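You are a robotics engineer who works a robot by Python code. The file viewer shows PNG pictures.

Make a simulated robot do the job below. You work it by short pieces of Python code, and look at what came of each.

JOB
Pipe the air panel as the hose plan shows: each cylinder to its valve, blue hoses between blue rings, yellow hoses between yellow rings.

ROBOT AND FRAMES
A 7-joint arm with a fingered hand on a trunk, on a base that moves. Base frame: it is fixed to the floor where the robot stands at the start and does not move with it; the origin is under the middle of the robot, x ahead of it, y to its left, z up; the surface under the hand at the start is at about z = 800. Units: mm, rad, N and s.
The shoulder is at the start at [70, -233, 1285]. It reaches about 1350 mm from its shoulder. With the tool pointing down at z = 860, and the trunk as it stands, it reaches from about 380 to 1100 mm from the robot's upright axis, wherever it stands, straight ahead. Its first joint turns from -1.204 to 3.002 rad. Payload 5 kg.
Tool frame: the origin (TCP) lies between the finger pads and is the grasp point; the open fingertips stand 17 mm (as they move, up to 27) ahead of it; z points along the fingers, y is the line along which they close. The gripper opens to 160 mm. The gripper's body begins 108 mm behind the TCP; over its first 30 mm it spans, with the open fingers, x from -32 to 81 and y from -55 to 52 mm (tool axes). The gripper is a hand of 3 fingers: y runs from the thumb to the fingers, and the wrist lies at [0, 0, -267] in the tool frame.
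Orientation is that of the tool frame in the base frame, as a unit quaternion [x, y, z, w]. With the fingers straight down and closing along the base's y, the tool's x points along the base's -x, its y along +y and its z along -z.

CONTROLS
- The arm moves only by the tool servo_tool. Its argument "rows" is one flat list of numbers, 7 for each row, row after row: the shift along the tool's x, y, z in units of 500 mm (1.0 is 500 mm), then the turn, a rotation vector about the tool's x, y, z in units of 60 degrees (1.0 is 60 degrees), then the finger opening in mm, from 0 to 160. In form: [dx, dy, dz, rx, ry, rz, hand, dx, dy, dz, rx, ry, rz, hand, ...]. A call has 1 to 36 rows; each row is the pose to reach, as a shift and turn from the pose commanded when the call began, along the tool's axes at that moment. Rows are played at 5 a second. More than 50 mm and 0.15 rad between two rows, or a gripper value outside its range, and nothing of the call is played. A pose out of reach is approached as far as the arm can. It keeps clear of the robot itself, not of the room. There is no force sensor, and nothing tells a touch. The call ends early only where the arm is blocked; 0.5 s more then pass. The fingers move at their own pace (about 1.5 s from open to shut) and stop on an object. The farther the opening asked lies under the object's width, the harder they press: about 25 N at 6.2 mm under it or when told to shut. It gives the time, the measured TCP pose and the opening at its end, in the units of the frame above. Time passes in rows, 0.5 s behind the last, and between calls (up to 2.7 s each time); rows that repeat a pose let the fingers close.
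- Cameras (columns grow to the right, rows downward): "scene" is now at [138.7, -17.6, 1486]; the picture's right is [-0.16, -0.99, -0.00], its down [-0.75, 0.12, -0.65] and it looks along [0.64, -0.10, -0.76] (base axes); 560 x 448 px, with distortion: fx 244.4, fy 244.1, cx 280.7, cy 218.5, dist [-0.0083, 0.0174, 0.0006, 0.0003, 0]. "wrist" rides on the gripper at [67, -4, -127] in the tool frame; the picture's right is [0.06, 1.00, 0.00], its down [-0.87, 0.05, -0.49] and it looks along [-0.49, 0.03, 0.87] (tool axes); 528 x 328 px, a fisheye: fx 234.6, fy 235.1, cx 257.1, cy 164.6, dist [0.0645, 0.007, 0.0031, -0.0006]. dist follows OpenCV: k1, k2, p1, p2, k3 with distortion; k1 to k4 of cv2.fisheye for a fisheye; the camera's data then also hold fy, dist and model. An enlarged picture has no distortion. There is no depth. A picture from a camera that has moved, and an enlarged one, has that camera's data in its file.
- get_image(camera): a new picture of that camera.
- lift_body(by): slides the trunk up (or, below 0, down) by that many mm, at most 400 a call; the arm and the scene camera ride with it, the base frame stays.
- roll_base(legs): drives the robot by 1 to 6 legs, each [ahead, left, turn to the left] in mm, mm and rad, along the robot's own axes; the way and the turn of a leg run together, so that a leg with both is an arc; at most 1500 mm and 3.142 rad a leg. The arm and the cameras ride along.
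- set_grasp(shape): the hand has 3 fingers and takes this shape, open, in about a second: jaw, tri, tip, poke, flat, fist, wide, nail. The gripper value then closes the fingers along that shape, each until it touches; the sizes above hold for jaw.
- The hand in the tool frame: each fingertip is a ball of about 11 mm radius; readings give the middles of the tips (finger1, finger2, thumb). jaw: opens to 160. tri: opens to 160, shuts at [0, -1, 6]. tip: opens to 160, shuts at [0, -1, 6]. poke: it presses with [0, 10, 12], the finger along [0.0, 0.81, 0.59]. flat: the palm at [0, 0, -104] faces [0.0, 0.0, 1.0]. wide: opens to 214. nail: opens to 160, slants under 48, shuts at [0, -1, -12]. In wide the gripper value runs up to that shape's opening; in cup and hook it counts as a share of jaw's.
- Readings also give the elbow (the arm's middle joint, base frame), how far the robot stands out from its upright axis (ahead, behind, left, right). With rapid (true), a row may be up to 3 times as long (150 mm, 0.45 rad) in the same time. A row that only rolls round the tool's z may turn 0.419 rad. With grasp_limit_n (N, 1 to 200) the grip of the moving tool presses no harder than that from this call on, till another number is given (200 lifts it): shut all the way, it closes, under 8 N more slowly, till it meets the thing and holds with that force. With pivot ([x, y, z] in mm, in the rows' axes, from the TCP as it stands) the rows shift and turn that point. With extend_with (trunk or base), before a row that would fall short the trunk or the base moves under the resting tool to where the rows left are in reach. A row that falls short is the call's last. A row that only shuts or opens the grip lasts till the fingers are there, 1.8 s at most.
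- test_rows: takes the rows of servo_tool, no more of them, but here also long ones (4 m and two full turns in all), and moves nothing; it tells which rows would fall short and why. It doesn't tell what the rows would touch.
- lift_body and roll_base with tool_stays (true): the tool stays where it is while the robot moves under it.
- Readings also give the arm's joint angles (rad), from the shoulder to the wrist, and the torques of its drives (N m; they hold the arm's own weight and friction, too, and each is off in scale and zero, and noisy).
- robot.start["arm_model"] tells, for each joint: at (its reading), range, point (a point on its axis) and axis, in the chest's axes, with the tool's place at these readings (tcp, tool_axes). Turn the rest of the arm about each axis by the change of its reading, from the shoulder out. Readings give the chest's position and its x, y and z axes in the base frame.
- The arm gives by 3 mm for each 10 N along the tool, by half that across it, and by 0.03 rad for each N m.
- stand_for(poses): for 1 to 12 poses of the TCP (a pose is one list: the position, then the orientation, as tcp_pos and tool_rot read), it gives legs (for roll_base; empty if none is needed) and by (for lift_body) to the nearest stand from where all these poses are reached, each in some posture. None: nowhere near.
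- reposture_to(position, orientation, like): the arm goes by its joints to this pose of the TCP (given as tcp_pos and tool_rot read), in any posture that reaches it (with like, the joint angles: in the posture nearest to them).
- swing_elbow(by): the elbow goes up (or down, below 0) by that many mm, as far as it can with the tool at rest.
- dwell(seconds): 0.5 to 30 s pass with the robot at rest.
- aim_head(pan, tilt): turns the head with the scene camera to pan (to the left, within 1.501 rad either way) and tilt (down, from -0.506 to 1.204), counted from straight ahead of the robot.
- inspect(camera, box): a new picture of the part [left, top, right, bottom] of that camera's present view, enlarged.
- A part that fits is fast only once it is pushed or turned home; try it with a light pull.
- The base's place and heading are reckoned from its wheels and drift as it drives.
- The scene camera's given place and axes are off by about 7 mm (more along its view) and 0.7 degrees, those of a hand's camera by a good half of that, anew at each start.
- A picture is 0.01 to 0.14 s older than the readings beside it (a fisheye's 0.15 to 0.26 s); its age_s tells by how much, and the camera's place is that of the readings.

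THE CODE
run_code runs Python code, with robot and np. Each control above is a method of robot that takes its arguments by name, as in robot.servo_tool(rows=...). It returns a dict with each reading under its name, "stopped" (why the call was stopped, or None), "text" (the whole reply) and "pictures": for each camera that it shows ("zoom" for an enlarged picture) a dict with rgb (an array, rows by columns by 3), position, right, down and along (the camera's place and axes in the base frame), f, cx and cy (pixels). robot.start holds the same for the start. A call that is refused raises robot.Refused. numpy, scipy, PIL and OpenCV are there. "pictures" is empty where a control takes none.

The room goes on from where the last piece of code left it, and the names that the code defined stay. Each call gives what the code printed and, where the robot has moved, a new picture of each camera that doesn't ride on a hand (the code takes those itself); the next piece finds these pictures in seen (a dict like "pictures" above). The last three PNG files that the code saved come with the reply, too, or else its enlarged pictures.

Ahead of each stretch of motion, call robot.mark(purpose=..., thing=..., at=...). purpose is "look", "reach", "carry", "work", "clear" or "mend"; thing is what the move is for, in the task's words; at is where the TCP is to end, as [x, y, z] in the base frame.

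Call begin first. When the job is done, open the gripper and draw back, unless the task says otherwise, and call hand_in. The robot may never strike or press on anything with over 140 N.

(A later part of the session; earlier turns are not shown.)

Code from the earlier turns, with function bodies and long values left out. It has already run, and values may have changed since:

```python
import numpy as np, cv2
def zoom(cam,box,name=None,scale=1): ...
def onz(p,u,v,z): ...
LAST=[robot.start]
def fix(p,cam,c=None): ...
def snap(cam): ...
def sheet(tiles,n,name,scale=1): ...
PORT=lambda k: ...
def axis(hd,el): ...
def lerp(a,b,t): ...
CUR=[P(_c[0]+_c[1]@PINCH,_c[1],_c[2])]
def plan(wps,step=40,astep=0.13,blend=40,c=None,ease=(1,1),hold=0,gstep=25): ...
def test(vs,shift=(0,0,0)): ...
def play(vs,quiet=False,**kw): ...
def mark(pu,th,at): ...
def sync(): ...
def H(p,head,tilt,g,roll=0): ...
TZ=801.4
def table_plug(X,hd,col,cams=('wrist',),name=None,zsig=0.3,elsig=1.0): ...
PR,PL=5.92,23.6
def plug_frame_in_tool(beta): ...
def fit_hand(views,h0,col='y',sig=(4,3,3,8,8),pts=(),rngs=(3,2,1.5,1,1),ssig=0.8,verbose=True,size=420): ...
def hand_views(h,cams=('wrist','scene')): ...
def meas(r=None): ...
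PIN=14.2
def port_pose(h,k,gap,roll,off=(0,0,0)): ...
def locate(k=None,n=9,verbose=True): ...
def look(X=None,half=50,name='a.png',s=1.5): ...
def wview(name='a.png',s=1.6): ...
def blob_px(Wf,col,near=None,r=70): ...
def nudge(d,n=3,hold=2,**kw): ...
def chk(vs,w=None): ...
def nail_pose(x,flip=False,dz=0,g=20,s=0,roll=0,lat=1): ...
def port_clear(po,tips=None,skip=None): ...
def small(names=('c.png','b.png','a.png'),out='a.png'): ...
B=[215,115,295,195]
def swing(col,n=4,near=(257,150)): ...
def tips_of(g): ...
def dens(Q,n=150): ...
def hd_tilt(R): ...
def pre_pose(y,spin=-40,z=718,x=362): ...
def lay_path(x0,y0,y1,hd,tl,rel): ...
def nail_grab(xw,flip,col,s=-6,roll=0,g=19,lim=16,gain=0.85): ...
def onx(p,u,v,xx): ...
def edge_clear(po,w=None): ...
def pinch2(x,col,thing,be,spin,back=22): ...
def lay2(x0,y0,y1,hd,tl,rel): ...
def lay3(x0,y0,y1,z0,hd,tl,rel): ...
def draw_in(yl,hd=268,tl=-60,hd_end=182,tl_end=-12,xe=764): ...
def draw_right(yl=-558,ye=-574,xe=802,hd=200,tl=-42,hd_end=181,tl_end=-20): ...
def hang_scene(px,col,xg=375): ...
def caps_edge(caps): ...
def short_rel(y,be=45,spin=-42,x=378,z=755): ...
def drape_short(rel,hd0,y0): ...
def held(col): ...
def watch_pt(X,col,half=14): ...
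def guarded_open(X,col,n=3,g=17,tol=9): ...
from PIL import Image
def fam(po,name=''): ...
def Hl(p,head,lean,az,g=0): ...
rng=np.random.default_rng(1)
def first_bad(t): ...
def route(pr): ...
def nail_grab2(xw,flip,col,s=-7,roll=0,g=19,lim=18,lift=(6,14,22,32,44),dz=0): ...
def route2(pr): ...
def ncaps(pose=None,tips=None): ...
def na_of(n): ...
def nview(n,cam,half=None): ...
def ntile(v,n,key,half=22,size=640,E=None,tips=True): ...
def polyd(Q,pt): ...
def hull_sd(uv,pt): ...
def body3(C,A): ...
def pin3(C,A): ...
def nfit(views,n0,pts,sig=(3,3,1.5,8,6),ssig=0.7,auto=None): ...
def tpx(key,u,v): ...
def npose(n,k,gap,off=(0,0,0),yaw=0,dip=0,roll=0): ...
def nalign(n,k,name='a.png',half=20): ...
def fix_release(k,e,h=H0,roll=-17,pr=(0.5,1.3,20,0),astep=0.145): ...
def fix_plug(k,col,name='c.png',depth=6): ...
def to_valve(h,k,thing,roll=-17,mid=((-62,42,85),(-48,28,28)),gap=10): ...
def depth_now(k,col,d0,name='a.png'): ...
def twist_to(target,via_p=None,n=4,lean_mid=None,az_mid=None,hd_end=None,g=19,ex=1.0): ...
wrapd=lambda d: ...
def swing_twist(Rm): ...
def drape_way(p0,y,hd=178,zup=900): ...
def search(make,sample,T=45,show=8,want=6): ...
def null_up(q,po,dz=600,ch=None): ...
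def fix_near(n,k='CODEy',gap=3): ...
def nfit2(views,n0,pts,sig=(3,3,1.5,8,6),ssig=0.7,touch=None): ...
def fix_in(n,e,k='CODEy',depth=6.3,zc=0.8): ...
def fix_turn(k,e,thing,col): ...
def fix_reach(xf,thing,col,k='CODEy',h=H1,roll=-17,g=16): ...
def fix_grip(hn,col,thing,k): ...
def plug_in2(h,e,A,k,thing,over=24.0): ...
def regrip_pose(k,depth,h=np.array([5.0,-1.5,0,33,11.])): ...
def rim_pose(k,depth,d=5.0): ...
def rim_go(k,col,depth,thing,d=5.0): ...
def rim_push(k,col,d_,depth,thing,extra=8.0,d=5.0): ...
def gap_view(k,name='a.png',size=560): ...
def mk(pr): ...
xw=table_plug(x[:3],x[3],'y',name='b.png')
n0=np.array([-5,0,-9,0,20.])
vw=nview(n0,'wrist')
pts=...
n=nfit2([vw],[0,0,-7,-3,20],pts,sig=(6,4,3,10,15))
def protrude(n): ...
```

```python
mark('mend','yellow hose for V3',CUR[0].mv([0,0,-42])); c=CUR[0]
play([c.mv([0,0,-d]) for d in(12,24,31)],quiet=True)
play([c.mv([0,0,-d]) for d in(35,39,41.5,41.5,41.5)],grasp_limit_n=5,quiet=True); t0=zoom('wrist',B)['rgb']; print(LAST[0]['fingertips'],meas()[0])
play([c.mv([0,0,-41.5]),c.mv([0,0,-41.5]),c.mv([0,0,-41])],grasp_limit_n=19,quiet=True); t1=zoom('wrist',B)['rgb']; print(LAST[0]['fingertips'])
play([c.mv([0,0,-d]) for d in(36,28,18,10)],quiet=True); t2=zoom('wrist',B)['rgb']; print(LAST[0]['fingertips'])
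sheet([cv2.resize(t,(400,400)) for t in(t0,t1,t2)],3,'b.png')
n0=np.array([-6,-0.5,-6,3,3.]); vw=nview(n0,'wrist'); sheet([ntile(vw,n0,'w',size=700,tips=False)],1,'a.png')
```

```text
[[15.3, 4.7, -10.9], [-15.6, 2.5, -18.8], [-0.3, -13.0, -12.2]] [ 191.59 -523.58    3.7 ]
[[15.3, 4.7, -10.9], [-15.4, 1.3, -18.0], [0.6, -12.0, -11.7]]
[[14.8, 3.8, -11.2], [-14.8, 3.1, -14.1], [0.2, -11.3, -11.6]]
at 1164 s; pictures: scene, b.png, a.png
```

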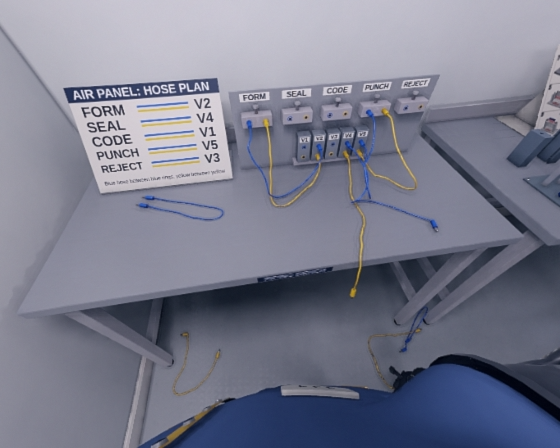

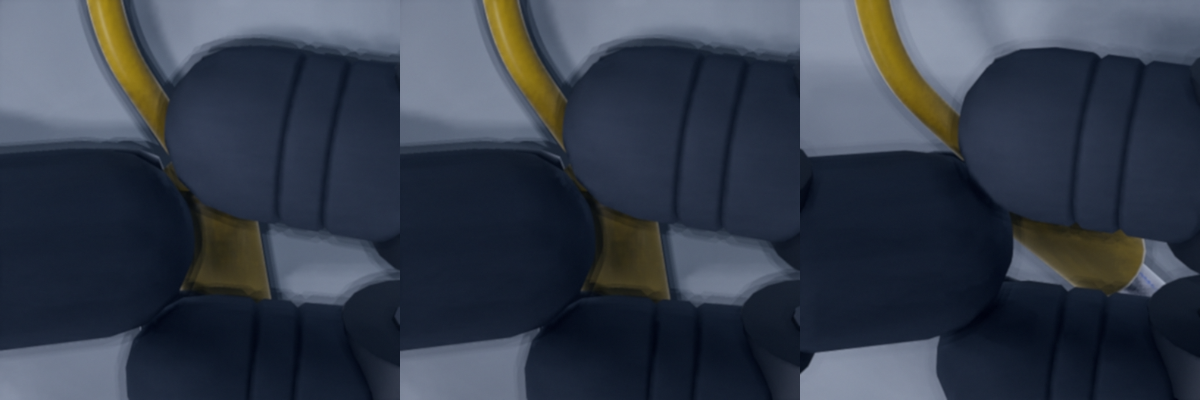

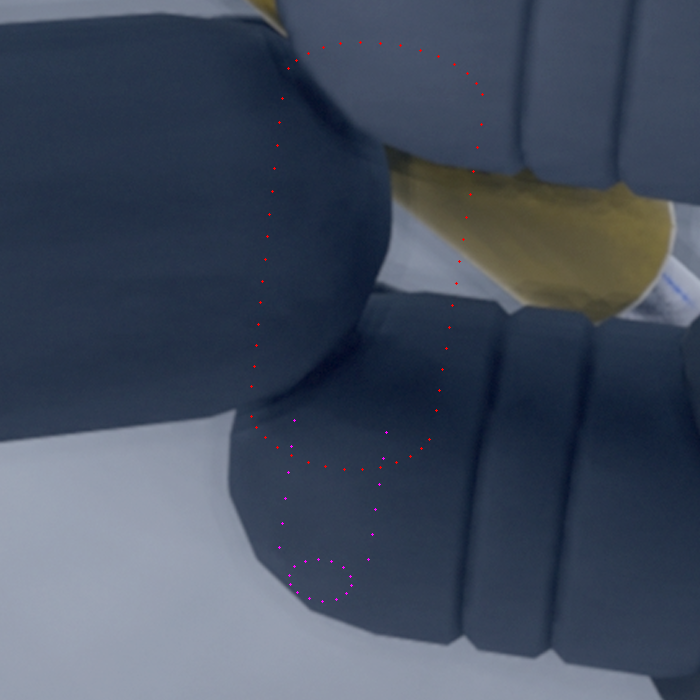

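```python
c=CUR[0]
play([c.mv([0,0,-12]),c.mv([0,0,-21]),c.mv([0,0,-23]),c.mv([0,0,-23],g=19),c.mv([0,0,-12],g=19),c.mv([0,0,3],g=19),c.mv([0,0,12],g=19),c.mv([0,0,12],g=19)],quiet=True)
wview('a.png',1.5); Wf=fix(snap('wrist'),'wrist'); print(blob_px(Wf,'y',(262,150),60))
z=zoom('wrist',[200,90,320,200]); Image.fromarray((255*(z['rgb']/255.)**0.7).astype(np.uint8)).resize((700,700*z['rgb'].shape[0]//z['rgb'].shape[1]),Image.BICUBIC).save('b.png')
```

```text
(np.int64(265), np.int64(135))
at 1170 s; pictures: scene, a.png, b.png
```

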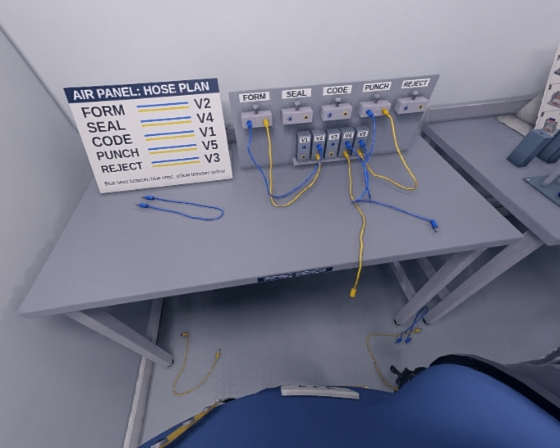

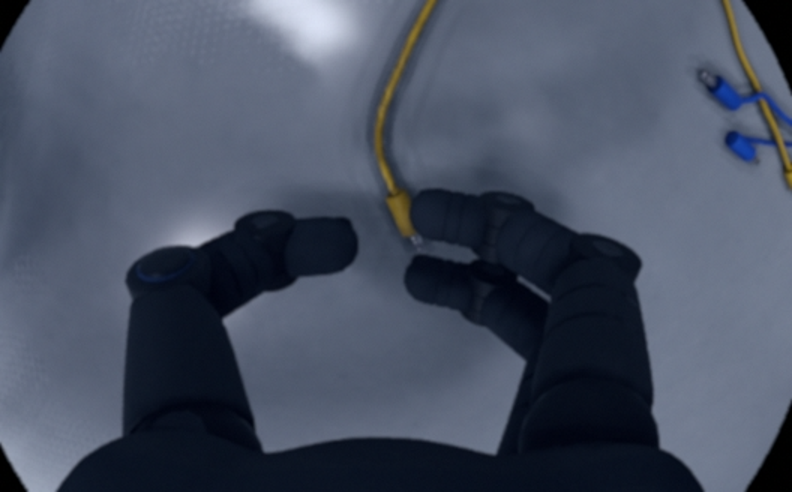

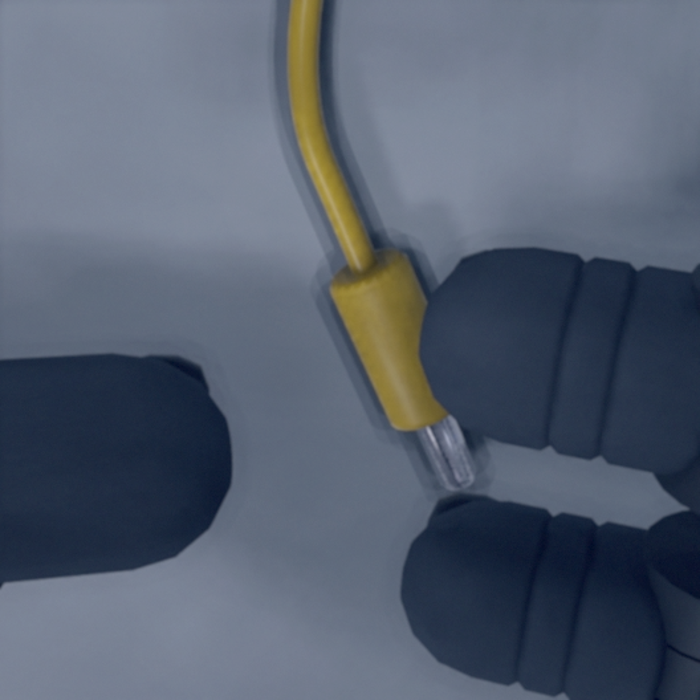

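```python
X=onz(Wf,267,141,6); xw=table_plug(X,238,'y',name='a.png'); xw[:3]+=axis(xw[3],0)*0.6
def nail_close(xw,flip,col,s=-8,roll=0,g=19,dz=0,lim1=5,via=None):
    w0=nail_pose(xw,flip,g=g,s=s,roll=roll,dz=dz); e=meas()[0]-CUR[0].p; pk=w0.mv(-e*0.5)
    vs=plan((via or [])+[pk.mv([0,0,22]),pk.mv([0,0,4])],step=18,blend=8,gstep=6); t=test(vs); assert t.startswith('every'),t
    play(vs,quiet=True); e=meas()[0]-CUR[0].p; pk=w0.mv(-e*[0.7,0.7,0.5])
    play([lerp(CUR[0],pk,0.6),pk],quiet=True); print('off',meas()[0]-w0.p,'w',LAST[0]['gripper_width'])
    t0=zoom('wrist',B)['rgb']
    play([pk.mv([0,0,0],g=0)],grasp_limit_n=lim1,quiet=True); t1=zoom('wrist',B)['rgb']; print('closed',LAST[0]['fingertips'])
    play([pk.mv([0,0,0.3],g=0),pk.mv([0,0,0.6],g=0)],grasp_limit_n=12,quiet=True); t2=zoom('wrist',B)['rgb']; print('firm',LAST[0]['fingertips'])
    sheet([cv2.resize(t,(400,400)) for t in(t0,t1,t2)],3,'b.png')
nail_close(xw,True,'y',s=-7.5,dz=1.0-TZ,lim1=6)
```

```text
plug [ 191.98 -535.98    6.72  240.49   -1.22] [36] 1.62
off [ 0.13  0.7  -1.38] w 19.5
closed [[14.2, 6.0, -10.7], [-14.8, 12.5, -12.3], [0.5, -17.9, -12.5]]
firm [[14.2, 6.0, -10.7], [-14.9, 11.1, -11.3], [0.2, -14.3, -12.5]]
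at 1179 s; pictures: scene, a.png, b.png
```

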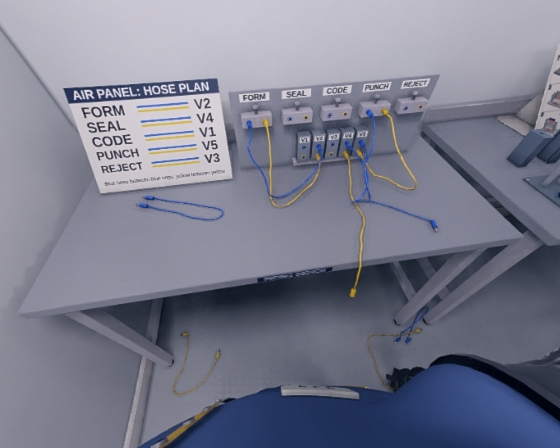

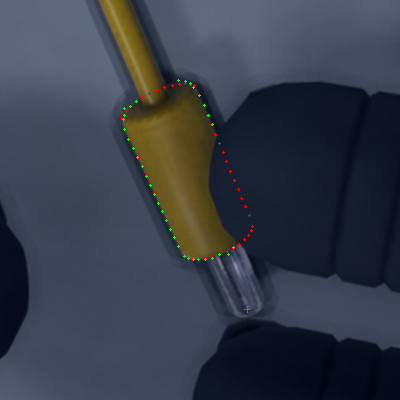

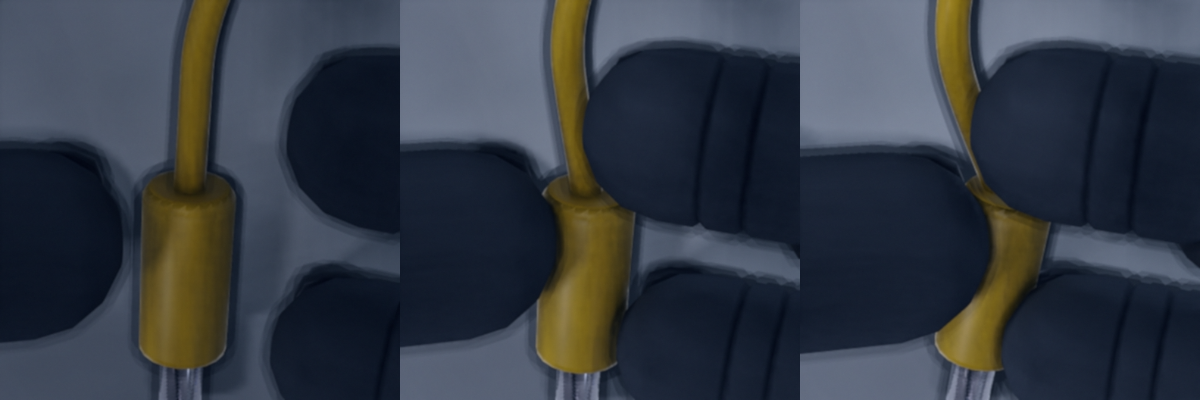

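```python
FX=H([742,-321,990],185,0,0); mark('carry','yellow hose for V3',FX); c=CUR[0]
play([c.mv([0,0,d]) for d in(6,14,26,44)],grasp_limit_n=19,quiet=True); t0=zoom('wrist',B)['rgb']; ft=np.array(LAST[0]['fingertips']); print(ft)
if ft[1][1]<12.3 and ft[1][1]>9.5:
    play(plan([c.mv([35,-10,130])],ease=(0,1)),quiet=True)
    r=robot.lift_body(by=400); LAST[0]=r; print(r['stopped'],r['tcp_pos'],r['trunk travel left (down, up)'],r['elbow'],r['joint angles']); sync()
t1=zoom('wrist',B)['rgb']; sheet([cv2.resize(t,(400,400)) for t in(t0,t1)],2,'b.png'); wview('a.png',1.5)
```

```text
[[ 14.7   4.7 -12.5]
 [-14.9  11.1 -11.3]
 [  0.3 -13.3 -14.2]]
None [228.0, -543.3, 530.6] [-929.0, 11.0] [-162.5, -344.2, 1034.8] [-0.492, 0.164, 0.532, 1.536, -0.787, -1.03, 0.808]
at 1187 s; pictures: scene, b.png, a.png
```

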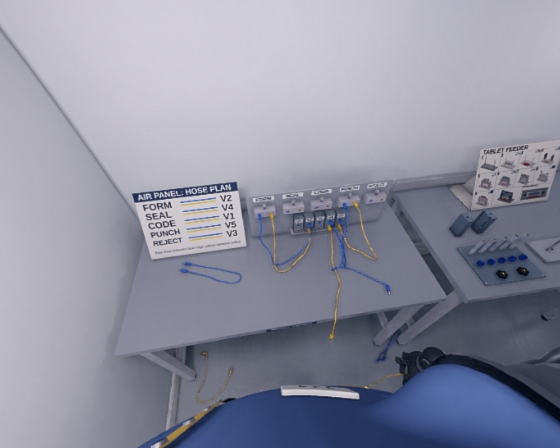

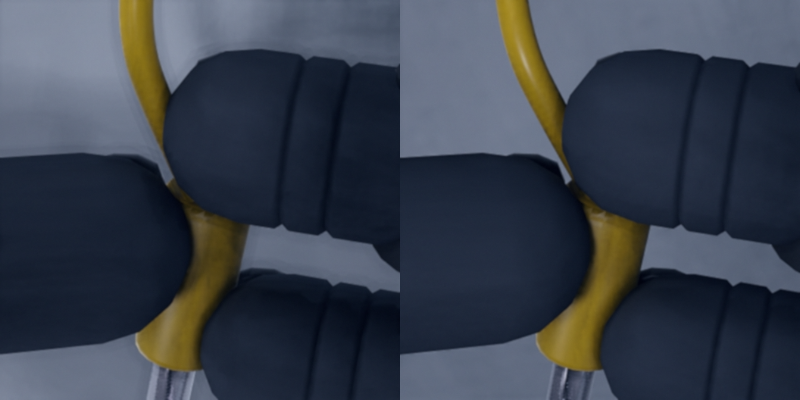

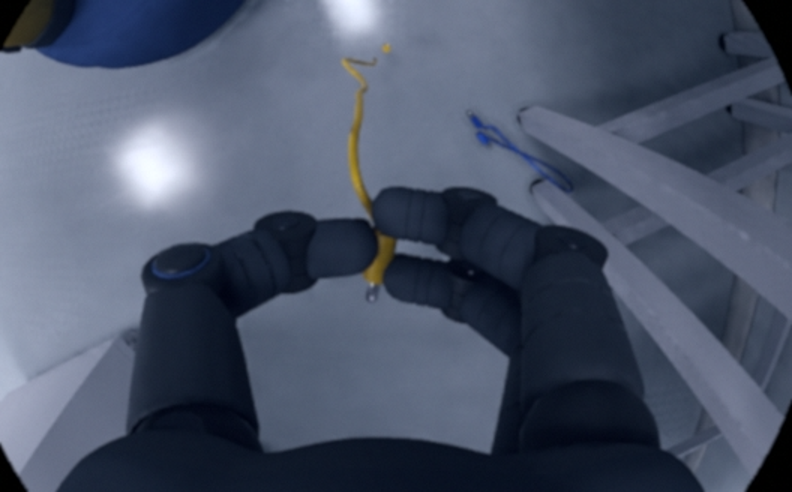

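```python
def mk(pr):
    l1,a1,x2,y2,z2,l2,a2,z3,l3,a3,l4,a4=pr
    W=[Hl([330,-590,760],60,l1*0.5,a1),Hl([385,-600,920],65,l1,a1),Hl([x2,y2,z2],95,l2,a2),Hl([660,-430,z3],135,l3,a3)]
    v1=plan(W,astep=0.14); return [v1]
ok=search(mk,lambda:np.array([rng.uniform(5,25),rng.uniform(-80,-10),rng.uniform(510,560),rng.uniform(-610,-530),rng.uniform(1040,1140),rng.uniform(25,50),rng.uniform(-55,-15),rng.uniform(1220,1260),rng.uniform(45,62),rng.uniform(-35,0),0,0]),T=45,want=6)
Image.fromarray(robot.get_image(camera='wrist')['pictures']['wrist']['rgb'][::4,::4]).save('s.png')
```

```text
(99, (99, ''), [24], array([   8.4 ,  -25.69,  551.51, -549.34, 1082.9 ,   44.23,  -18.84, 1233.01,   50.83,   -5.28,    0.  ,    0.  ]))
(99, (99, ''), [25], array([  16.08,  -67.43,  525.4 , -532.19, 1138.57,   38.41,  -39.87, 1248.79,   45.62,   -2.37,    0.  ,    0.  ]))
(99, (99, ''), [25], array([  13.8 ,  -74.44,  530.28, -549.72, 1042.07,   47.11,  -40.36, 1239.22,   50.46,  -14.22,    0.  ,    0.  ]))
(99, (99, ''), [25], array([  12.02,  -57.23,  536.54, -577.86, 1127.54,   33.5 ,  -50.12, 1247.38,   58.02,   -2.25,    0.  ,    0.  ]))
(99, (99, ''), [25], array([  12.57,  -48.5 ,  546.62, -575.41, 1139.73,   36.97,  -48.02, 1251.59,   46.83,  -22.81,    0.  ,    0.  ]))
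(99, (99, ''), [25], array([  22.05,  -56.7 ,  540.22, -560.99, 1041.93,   40.02,  -19.39, 1252.27,   58.75,   -3.35,    0.  ,    0.  ]))
6 tried
at 1191 s; pictures: scene, s.png
```

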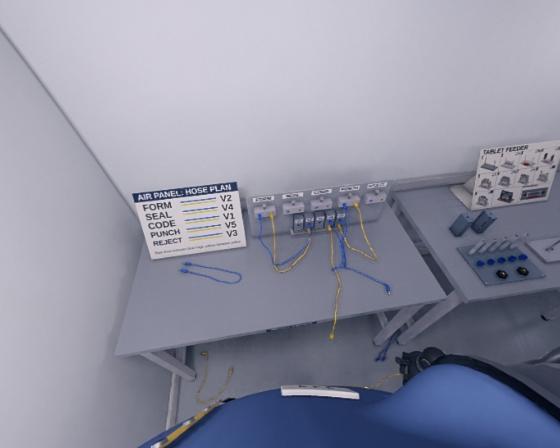

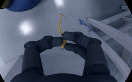

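```python
def mk(pr):
    l1,a1,x2,y2,z2,l2,a2,l3,a3,l4,a4,l5,a5=pr
    W=[Hl([330,-590,760],60,l1*0.5,a1),Hl([385,-600,920],65,l1,a1),Hl([x2,y2,z2],95,l2,a2),Hl([650,-450,1230],130,l3,a3),Hl([735,-340,1265],155,l4,a4)]
    v1=plan(W,astep=0.14); return [v1,v1+plan([Hl([725,-330,1110],175,l5,a5),FX],c=W[-1],astep=0.13)]
ok=search(mk,lambda:np.array([rng.uniform(10,20),rng.uniform(-70,-30),rng.uniform(525,550),rng.uniform(-580,-540),rng.uniform(1080,1140),rng.uniform(35,47),rng.uniform(-50,-25),rng.uniform(48,60),rng.uniform(-25,0),rng.uniform(45,62),rng.uniform(0,30),rng.uniform(25,50),rng.uniform(20,60)]),T=45,want=3)
if ok:
    vs=mk(ok[0])[0]; assert chk(vs,5); play(vs+[vs[-1]]); wview('a.png',1.3); look(np.array([560,-450,850]),70,'b.png',1.5)
```

```text
(99, (99, ''), [28, 39], array([  16.2 ,  -38.  ,  549.05, -546.82, 1115.  ,   39.61,  -35.72,   57.97,   -0.97,   46.93,   19.84,   37.79,   30.86]))
(99, (99, ''), [28, 39], array([  12.14,  -36.9 ,  530.  , -543.59, 1119.63,   36.83,  -30.84,   54.19,  -11.22,   59.28,   29.5 ,   34.46,   48.31]))
(99, (99, ''), [28, 39], array([  11.02,  -49.21,  538.23, -577.39, 1105.96,   43.97,  -48.96,   51.7 ,   -8.26,   46.81,   22.96,   37.08,   58.15]))
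3 tried
n 28 face 42 edge 26 wrist 127 q [ 0.49  0.93 -0.14  2.24 -1.46 -0.55  1.08] every row is in reach
t 1199.5 n 29 pinch [ 736.31 -334.87 1264.63] err [ 1.31  5.13 -0.37] [-0.33  0.04  0.18] w 0.0 q [ 0.7   1.19 -0.55  2.28 -1.16 -0.51  1.15] elb [ 244. -747. 1384.]
at 1200 s; pictures: scene, a.png, b.png
```

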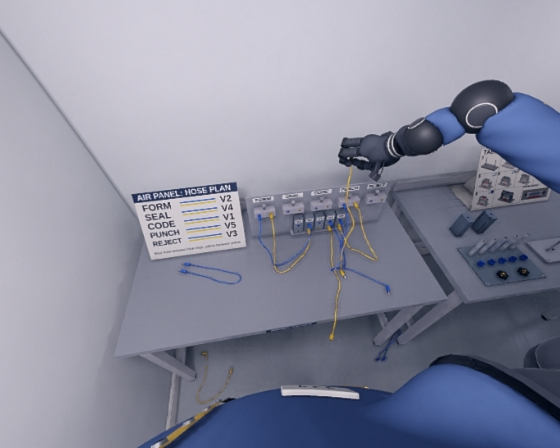

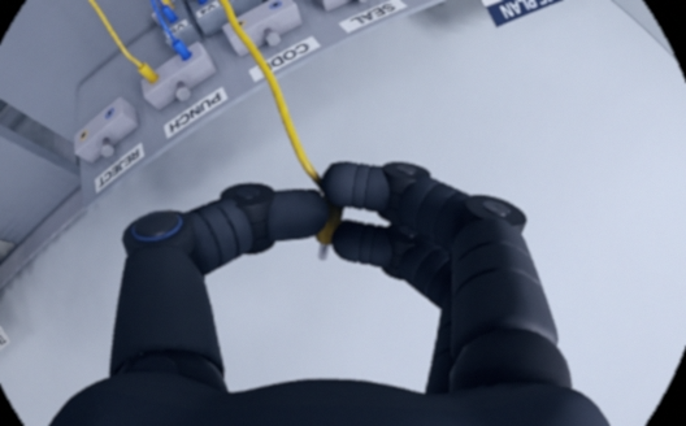

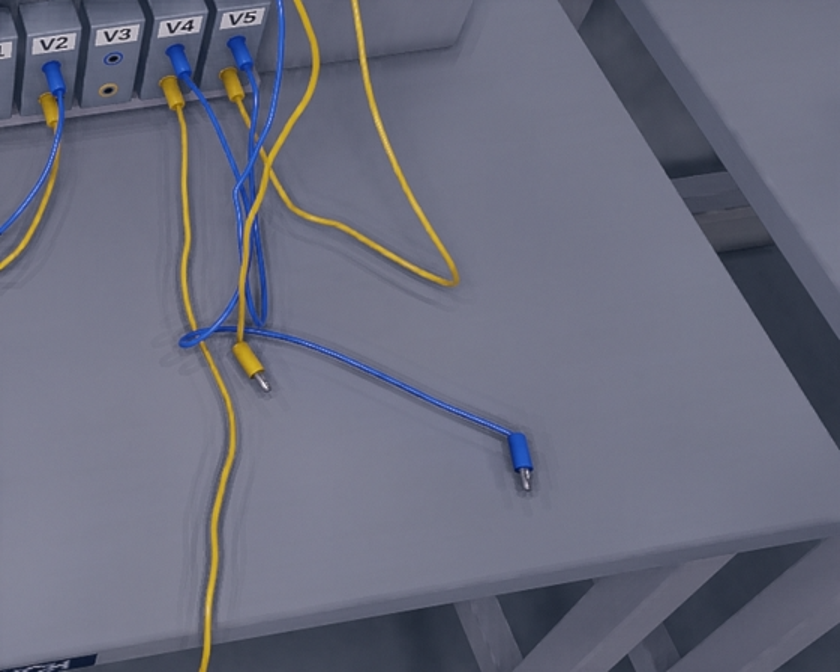

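```python
sync()
for l5,a5 in((37,31),(34,48),(30,55)):
    vs=plan([Hl([725,-310,1110],170,l5,a5),FX],astep=0.13,hold=2); t=test(vs); print(t[:150])
    if t.startswith('every'): break
assert t.startswith('every'); play(vs); look(np.array([600,-380,850]),65,'b.png',1.4)
n0=np.array([-6.5,-0.5,-5.8,7,3.])
vw=nview(n0,'wrist'); vsn=nview(n0,'scene')
sheet([ntile(vw,n0,'w',size=700,tips=False),ntile(vsn,n0,'s',half=30,size=700)],2,'a.png'); print(LAST[0]['fingertips'])
```

```text
every row is in reach
t 1205.7 n 13 pinch [ 740.36 -321.14  987.81] err [-1.64 -0.14 -2.19] [-0.06  0.33 -0.08] w 0.0 q [ 1.21  0.84 -1.43  1.7  -1.48 -0.26  0.74] elb [ 452. -626. 1400.] 
[[14.7, 4.7, -12.5], [-14.9, 11.1, -11.3], [0.3, -13.3, -14.2]]
at 1207 s; pictures: scene, b.png, a.png
```

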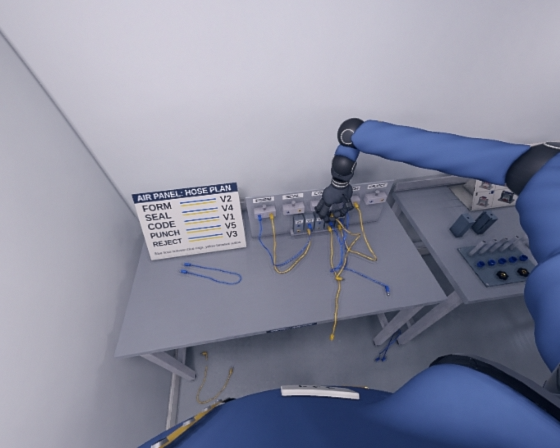

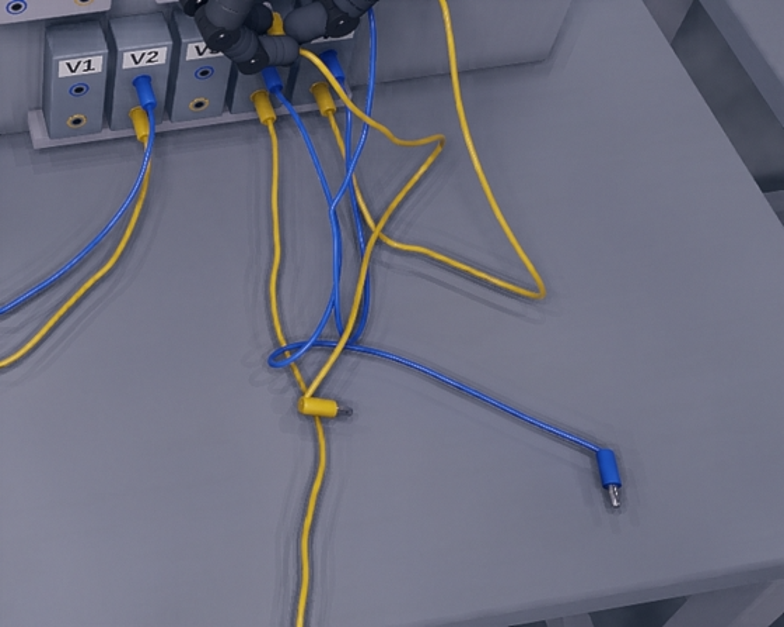

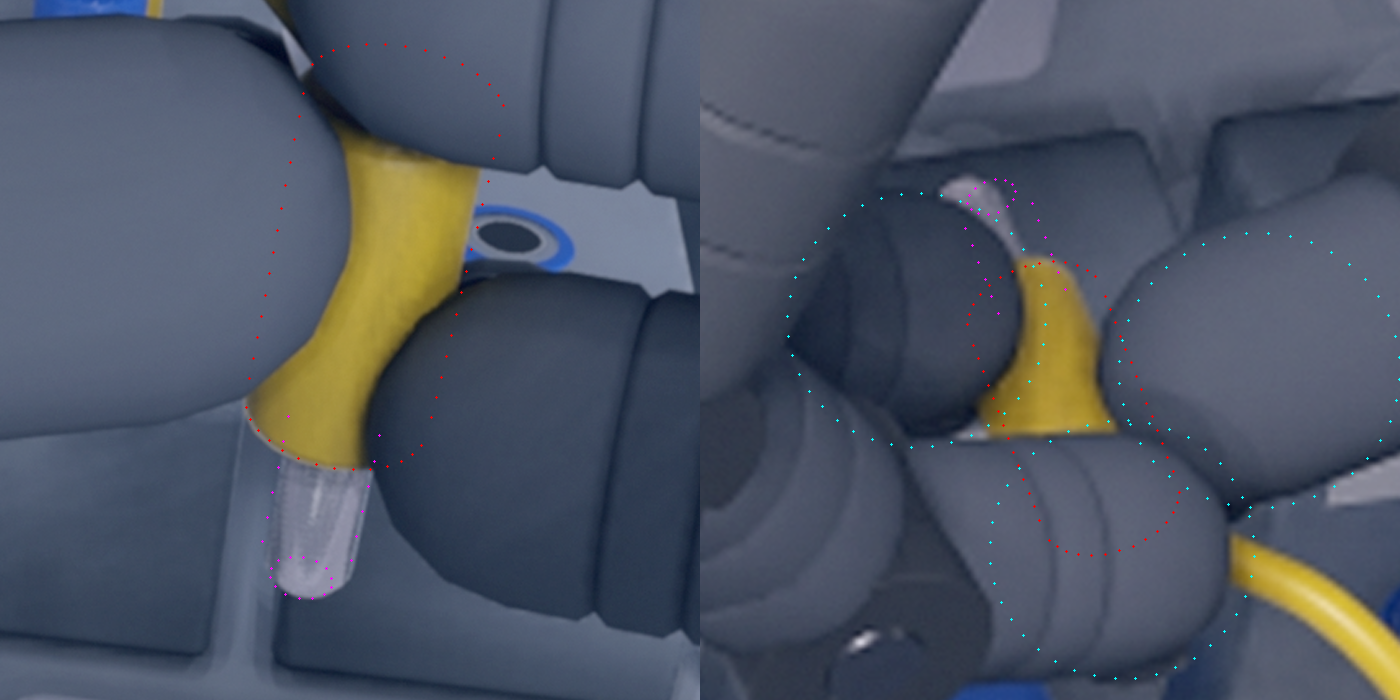

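```python
pts=[(0,'p',*tpx('w',u,v)) for u,v in((277,470),(272,560),(371,480),(355,570),(308,600),(283,591),(335,592))]
pts+=[(0,'b',*tpx('w',u,v)) for u,v in((245,402),(250,422),(270,444),(300,460),(330,467),(362,469),(481,168),(472,215),(462,280))]
pts+=[(1,'b',*tpx('s',u-700,v)) for u,v in((1075,282),(1090,330),(1103,385),(1117,428),(1020,259),(1048,258),(978,408),(988,436))]
pts+=[(1,'p',*tpx('s',u-700,v)) for u,v in((965,177),(940,192),(1000,200),(1020,245))]
n=nfit2([vw,vsn],[-6.5,-0.5,-5.6,6,3],pts,sig=(3,3,0.6,8,4),ssig=2.5)
def fix_near(n,k='CODEy',gap=2.5):
    p,Rm,o=locate(k); d=p-CUR[0].p; print('true - commanded',d)
    tg=npose(n,k,gap).mv(-d*0.6+[0,0,0.3]); vs=plan([tg.mv([-14,0,0]),tg],step=14,blend=8,hold=3); t=test(vs+[tg.mv([10,0,0])]); print(t); assert t.startswith('every')
    play(vs); return nalign(n,k)
e,A,vw=fix_near(n)
```

```text
n [-6.64 -0.79 -5.59  5.48  2.73  2.27  0.22] sd [0.41 0.06 0.56 0.24 0.45] rms 1.46 tip [-32.49  -3.27  -4.36]
rings ['CODEy', 'CODEb', 'REJECTb'] hand shift [ 1.36  1.57 -0.43] turn [ 0.04 -0.03  0.07] rms 0.39
true - commanded [ 0.37  0.54 -2.42]
every row is in reach
t 1212.4 n 7 pinch [ 770.2  -322.97  981.5 ] err [-0.21 -1.06 -1.18] [ 0.1   0.16 -0.26] w 0.0 q [ 1.31  0.83 -1.59  1.67 -1.35 -0.23  0.72] elb [ 460. -623. 1437.] 
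rings ['CODEy', 'SEALb', 'V1y', 'REJECTb'] hand shift [ 0.5  -0.22  0.21] turn [-0.12  0.12  0.05] rms 0.40
tip - hole [-2.41 -1.61  0.72] axis [ 1. -0. -0.]
at 1214 s; pictures: scene, a.png
```

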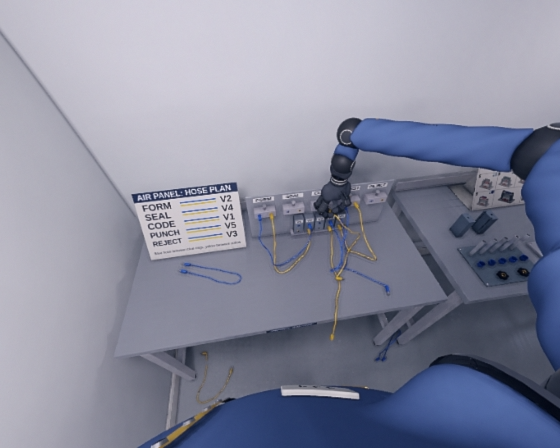

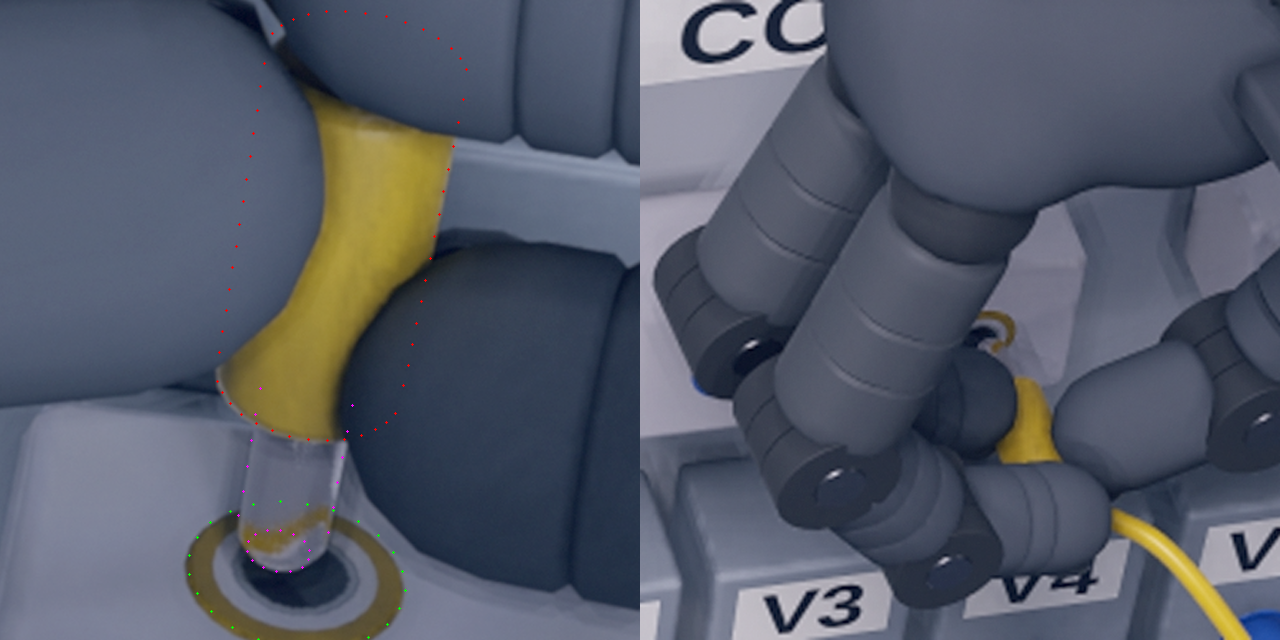

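```python
def fix_enter(n,e,k='CODEy',depth=6.5):
    if np.hypot(e[1],e[2]-0.4)>0.8:
        nudge([0.5*max(0,-1.8-e[0]),-e[1],0.4-e[2]],n=1,hold=2); e,A,vw=nalign(n,k,'c.png')
    if np.hypot(e[1],e[2]-0.4)>1.2: print('not lined up'); return e,False
    e,A,vw=fix_in(n,e-[0,0,0.4],k,depth); return e,e[0]>4.5
e,ok=fix_enter(n,e); print(ok); small()
```

```text
rings ['CODEy', 'SEALb', 'REJECTb'] hand shift [ 0.31 -0.5  -0.16] turn [ 0.06 -0.01 -0.01] rms 0.40
tip - hole [-2.02  0.12  0.  ] axis [ 1. -0. -0.]
moved [ 3.29 -1.53  0.5 ] of 4.22395726860118
rings ['SEALb', 'V1y', 'REJECTb'] hand shift [ 0.58  0.54 -0.2 ] turn [0.02 0.04 0.02] rms 0.60
tip - hole [ 1.68 -0.11  0.46] axis [ 1. -0. -0.]
[[14.7, 4.7, -12.5], [-14.9, 11.1, -11.3], [0.3, -13.3, -14.2]]
rings ['V3y', 'SEALb', 'V1y', 'REJECTb'] hand shift [ 0.55  0.32 -0.33] turn [-0.07  0.04  0.03] rms 0.58
tip - hole [4.74 0.24 0.03] axis [ 1.   -0.   -0.01]
True
at 1225 s; pictures: scene, a.png
```

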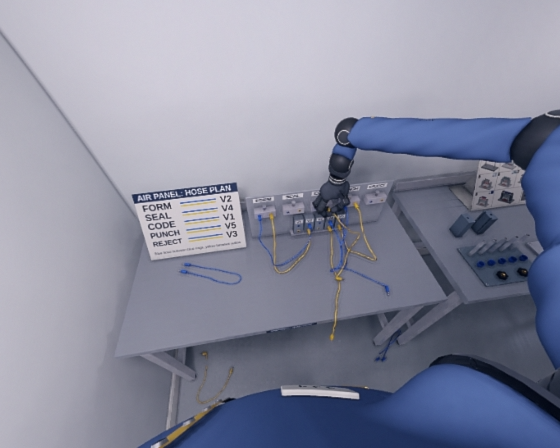

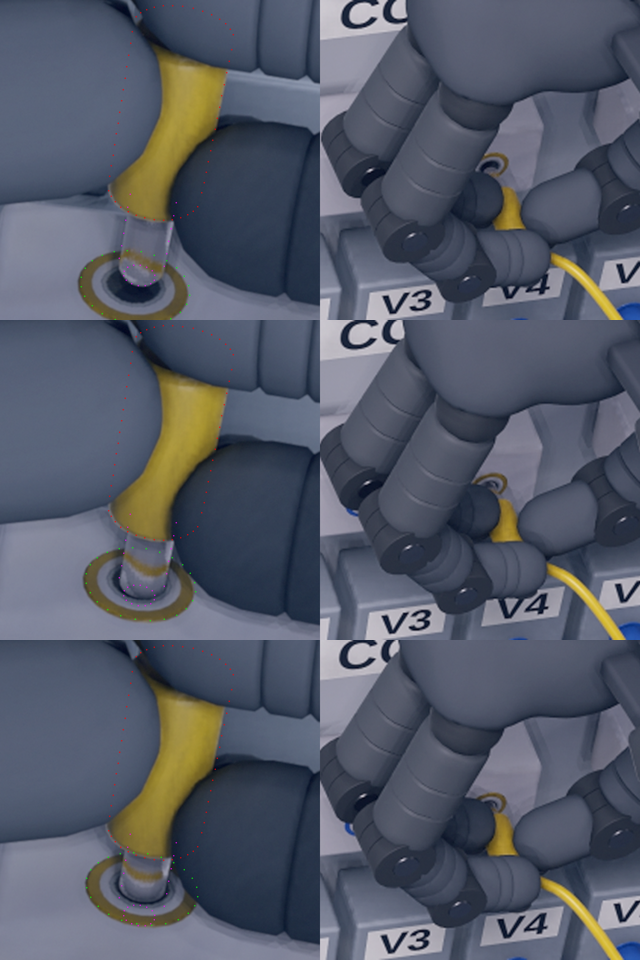

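```python
nudge([2.6,0,0],n=2,hold=2); print(LAST[0]['fingertips']); e,A,vw=nalign(n,'CODEy')
```

```text
[[14.7, 4.7, -12.5], [-14.9, 11.1, -11.3], [0.3, -13.3, -14.2]]
rings ['V3y', 'SEALb', 'V1y', 'REJECTb'] hand shift [ 1.39  0.15 -0.37] turn [-0.07 -0.06  0.03] rms 0.71
tip - hole [ 7.99  0.28 -0.01] axis [ 1. -0. -0.]
at 1226 s; pictures: scene, a.png
```

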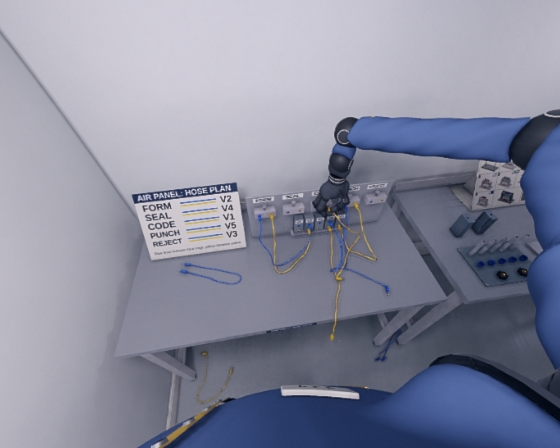

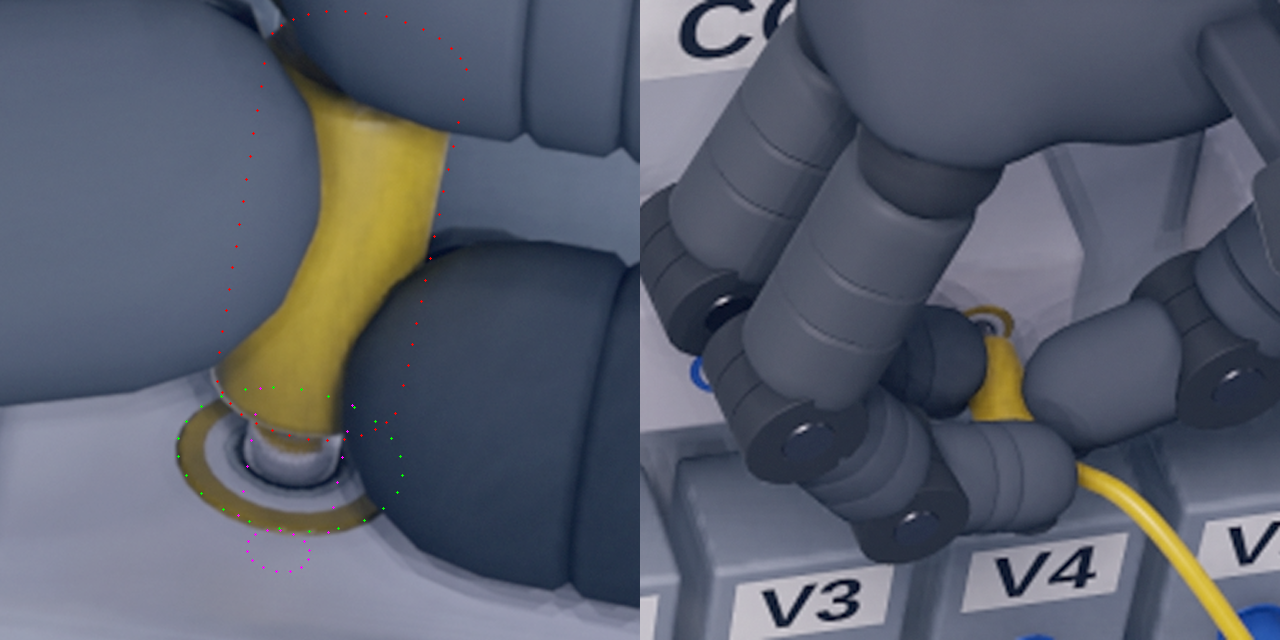

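```python
xf,v=fix_turn('CODEy',e,'yellow hose for V3','y')
z=zoom('wrist',[230,150,390,310]); Image.fromarray((255*(z['rgb']/255.)**0.75).astype(np.uint8)).resize((700,700*z['rgb'].shape[0]//z['rgb'].shape[1]),Image.BICUBIC).save('c.png')
```

```text
every row is in reach
t 1234.3 n 32 pinch [ 711.19 -322.09 1069.57] err [-0.91 -1.23 -0.76] [-0.02  0.49  0.12] w 28.5 q [ 0.21  0.64 -0.86  2.2   1.47 -1.1   1.57] elb [ 190. -548. 1087.] 
rings ['V3b', 'REJECTb', 'V1b', 'V3y', 'V1y'] hand shift [-0.61  0.42 -1.35] turn [ 0.14  0.04 -0.04] rms 0.79
depth, heading, elevation, shift [ 7.57 -1.67 -1.62  0.03  0.38  0.12] n 50 rms 0.51
at 1234 s; pictures: scene, b.png, a.png, c.png
```

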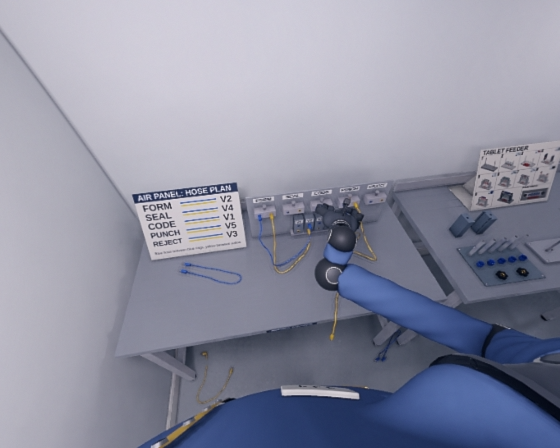

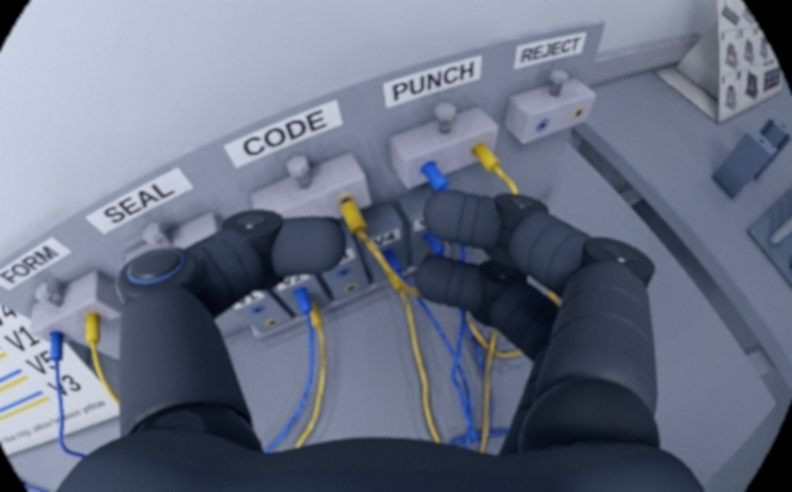

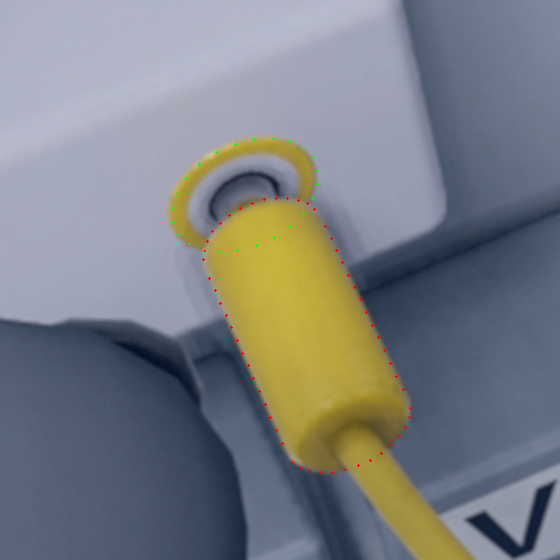

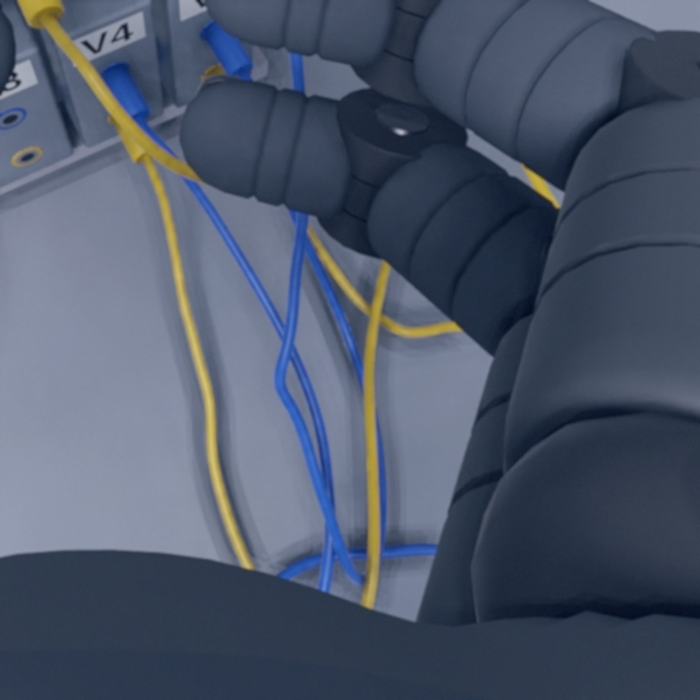

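```python
H1=np.array([4.6,-1.5,0.6,33,11.])
hn=fix_reach(xf,'yellow hose for V3','y',h=H1); wview('b.png',1.3)
def fix_grip(hn,col,thing,k):
    c=CUR[0]; d=c.R@plug_frame_in_tool(hn[3])@np.array([hn[0]-3.8,0.5*(hn[1]+1.5),hn[2]-0.7]); g=c.mv(d)
    play([g.mv([0,0,0],g=16),g.mv([0,0,0],g=12),g.mv([0,0,0],g=8),g.mv([0,0,0],g=0),g.mv([0,0,0],g=0)],grasp_limit_n=40,quiet=True); print('w',LAST[0]['gripper_width'],LAST[0]['fingertips'])
    mark('carry',thing,PORT(k)-[28,0,0]); p0=meas()[0]
    play([CUR[0].mv([-x,0,0]) for x in(2,5,10,17,22)],quiet=True); print('moved',meas()[0]-p0,'w',LAST[0]['gripper_width'],LAST[0]['fingertips'])
    h0=np.array([4.6,-2,0.3,32,12]); h,t=fit_hand(hand_views(h0,('wrist',)),h0,col,sig=(2,2,0.7,2,3)); sheet(t,1,'c.png',1.3); return h
if np.abs(hn[:3]-H1[:3]).max()<3.5:
    h=fix_grip(hn,'y','yellow hose for V3','V3y'); wview('b.png',1.3)
    for roll in(-30,-25,-20,-17,-14,-10,-5,0):
        po=port_pose(h,'V3y',-PIN,roll); print(roll,port_clear(po),port_clear(po.mv([-16,0,0]),tips_of(13)))
```

```text
13 every row is in reach face [38, 37, 36, 35, 33, 32, 31, 27, 21, 15, 9, 5, 5] {}
t 1238.3 n 13 pinch [ 776.11 -315.77  982.75] err [-0.23 -0.66 -1.34] [0.03 0.05 0.14] w 15.5 q [ 0.15  0.58 -0.75  1.97  1.02 -1.    1.97] elb [ 169. -519. 1066.] 
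rings ['CODEb', 'V3b', 'SEALy', 'V3y', 'SEALb', 'REJECTb'] hand shift [ 0.25 -2.16 -0.82] turn [ 0.05 -0.05 -0.08] rms 0.84
depth, heading, elevation, shift [ 7.81 -3.16 -0.94  0.03  0.48 -0.07] n 28 rms 0.51
h now [ 3.64  1.09  1.46 31.17  8.08]
w 4.8 [[14.3, 15.2, 5.5], [-15.2, 3.2, 2.1], [-0.4, -8.9, 3.3]]
moved [-20.85   1.8    0.01] w 3.6 [[14.3, 15.2, 5.5], [-14.5, 1.7, 1.4], [-0.1, -7.7, 3.1]]
h [ 3.31 -3.21 -0.38 30.96 13.92 -0.01 -0.01] sd [0.69 0.25 0.94 1.62 0.76] n [30] rms 0.35 tip [ 18.4  -10.32  30.28]
-30 {'V2y': -5.6} {'V2y': 0.5}
-25 {'V2y': -4.3, 'V2b': 14.2} {'V2y': 0.5}
-20 {'V2y': -2.3, 'V2b': 10.2, 'V4y': 14.9} {'V2y': 1.2}
-17 {'V2y': -0.8, 'V2b': 7.9, 'V4y': 14.0} {'V2y': 1.9, 'V2b': 14.6}
-14 {'V2y': 0.7, 'V2b': 5.7, 'V4y': 13.1} {'V2y': 2.6, 'V2b': 13.3}
-10 {'V2y': 1.8, 'V2b': 2.9, 'V4y': 12.0} {'V2y': 3.5, 'V2b': 11.1}
-5 {'V2y': 3.0, 'V2b': 0.2, 'V4y': 11.0} {'V2y': 5.0, 'V2b': 8.8}
0 {'V2y': 4.7, 'V2b': -1.4, 'V4y': 10.3} {'V2y': 6.6, 'V2b': 7.1}
at 1244 s; pictures: scene, a.png, c.png, b.png
```

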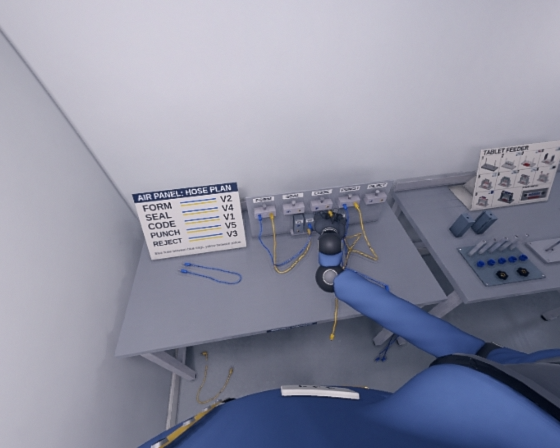

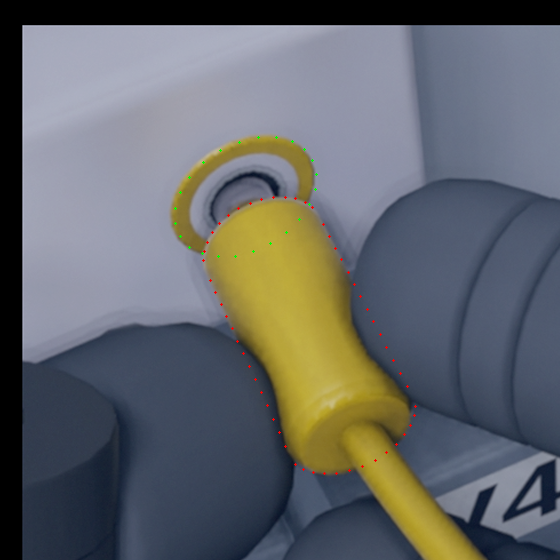

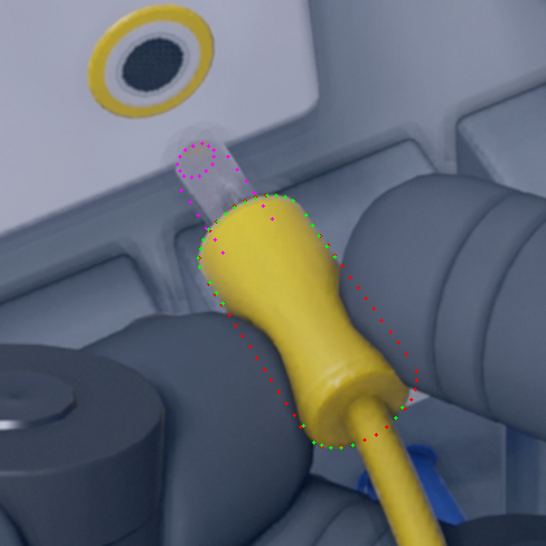

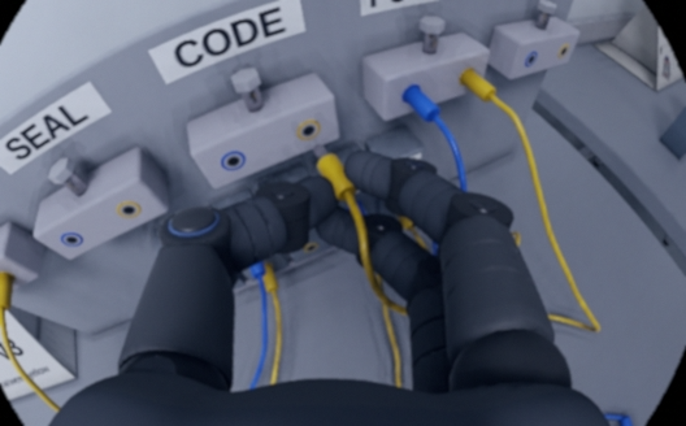

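```python
h,e,A=to_valve(h,'V3y','yellow hose for V3',roll=-10,mid=((-60,4,90),(-50,3,28))); wview('b.png',1.5)
```

```text
after: every row is in reach
[]
n 11 face 23 edge 9 wrist 91 q [ 0.09  0.52 -0.8   1.74  0.89 -0.78  2.32] every row is in reach
t 1249.7 n 11 pinch [ 758.63 -289.83  843.81] err [-1.28 -0.5  -0.82] [-0.17  0.23 -0.08] w 3.3 q [ 0.08  0.52 -0.8   1.75  0.91 -0.78  2.3 ] elb [ 140. -487. 1040.] 
wrist clearance 90
h [ 3.2  -3.36 -0.66 28.81 13.06 -0.   -0.  ] sd [0.55 0.22 0.7  1.48 0.88] n [29] rms 0.35 tip [17.63 -9.28 30.92]
rings ['V3y', 'V3b', 'V1b'] hand shift [ 0.31 -1.03 -0.31] turn [-0.02 -0.05  0.03] rms 0.40
tip - hole [-10.8   -2.18  -2.3 ] axis [ 1.   -0.02 -0.04]
at 1252 s; pictures: scene, a.png, b.png
```

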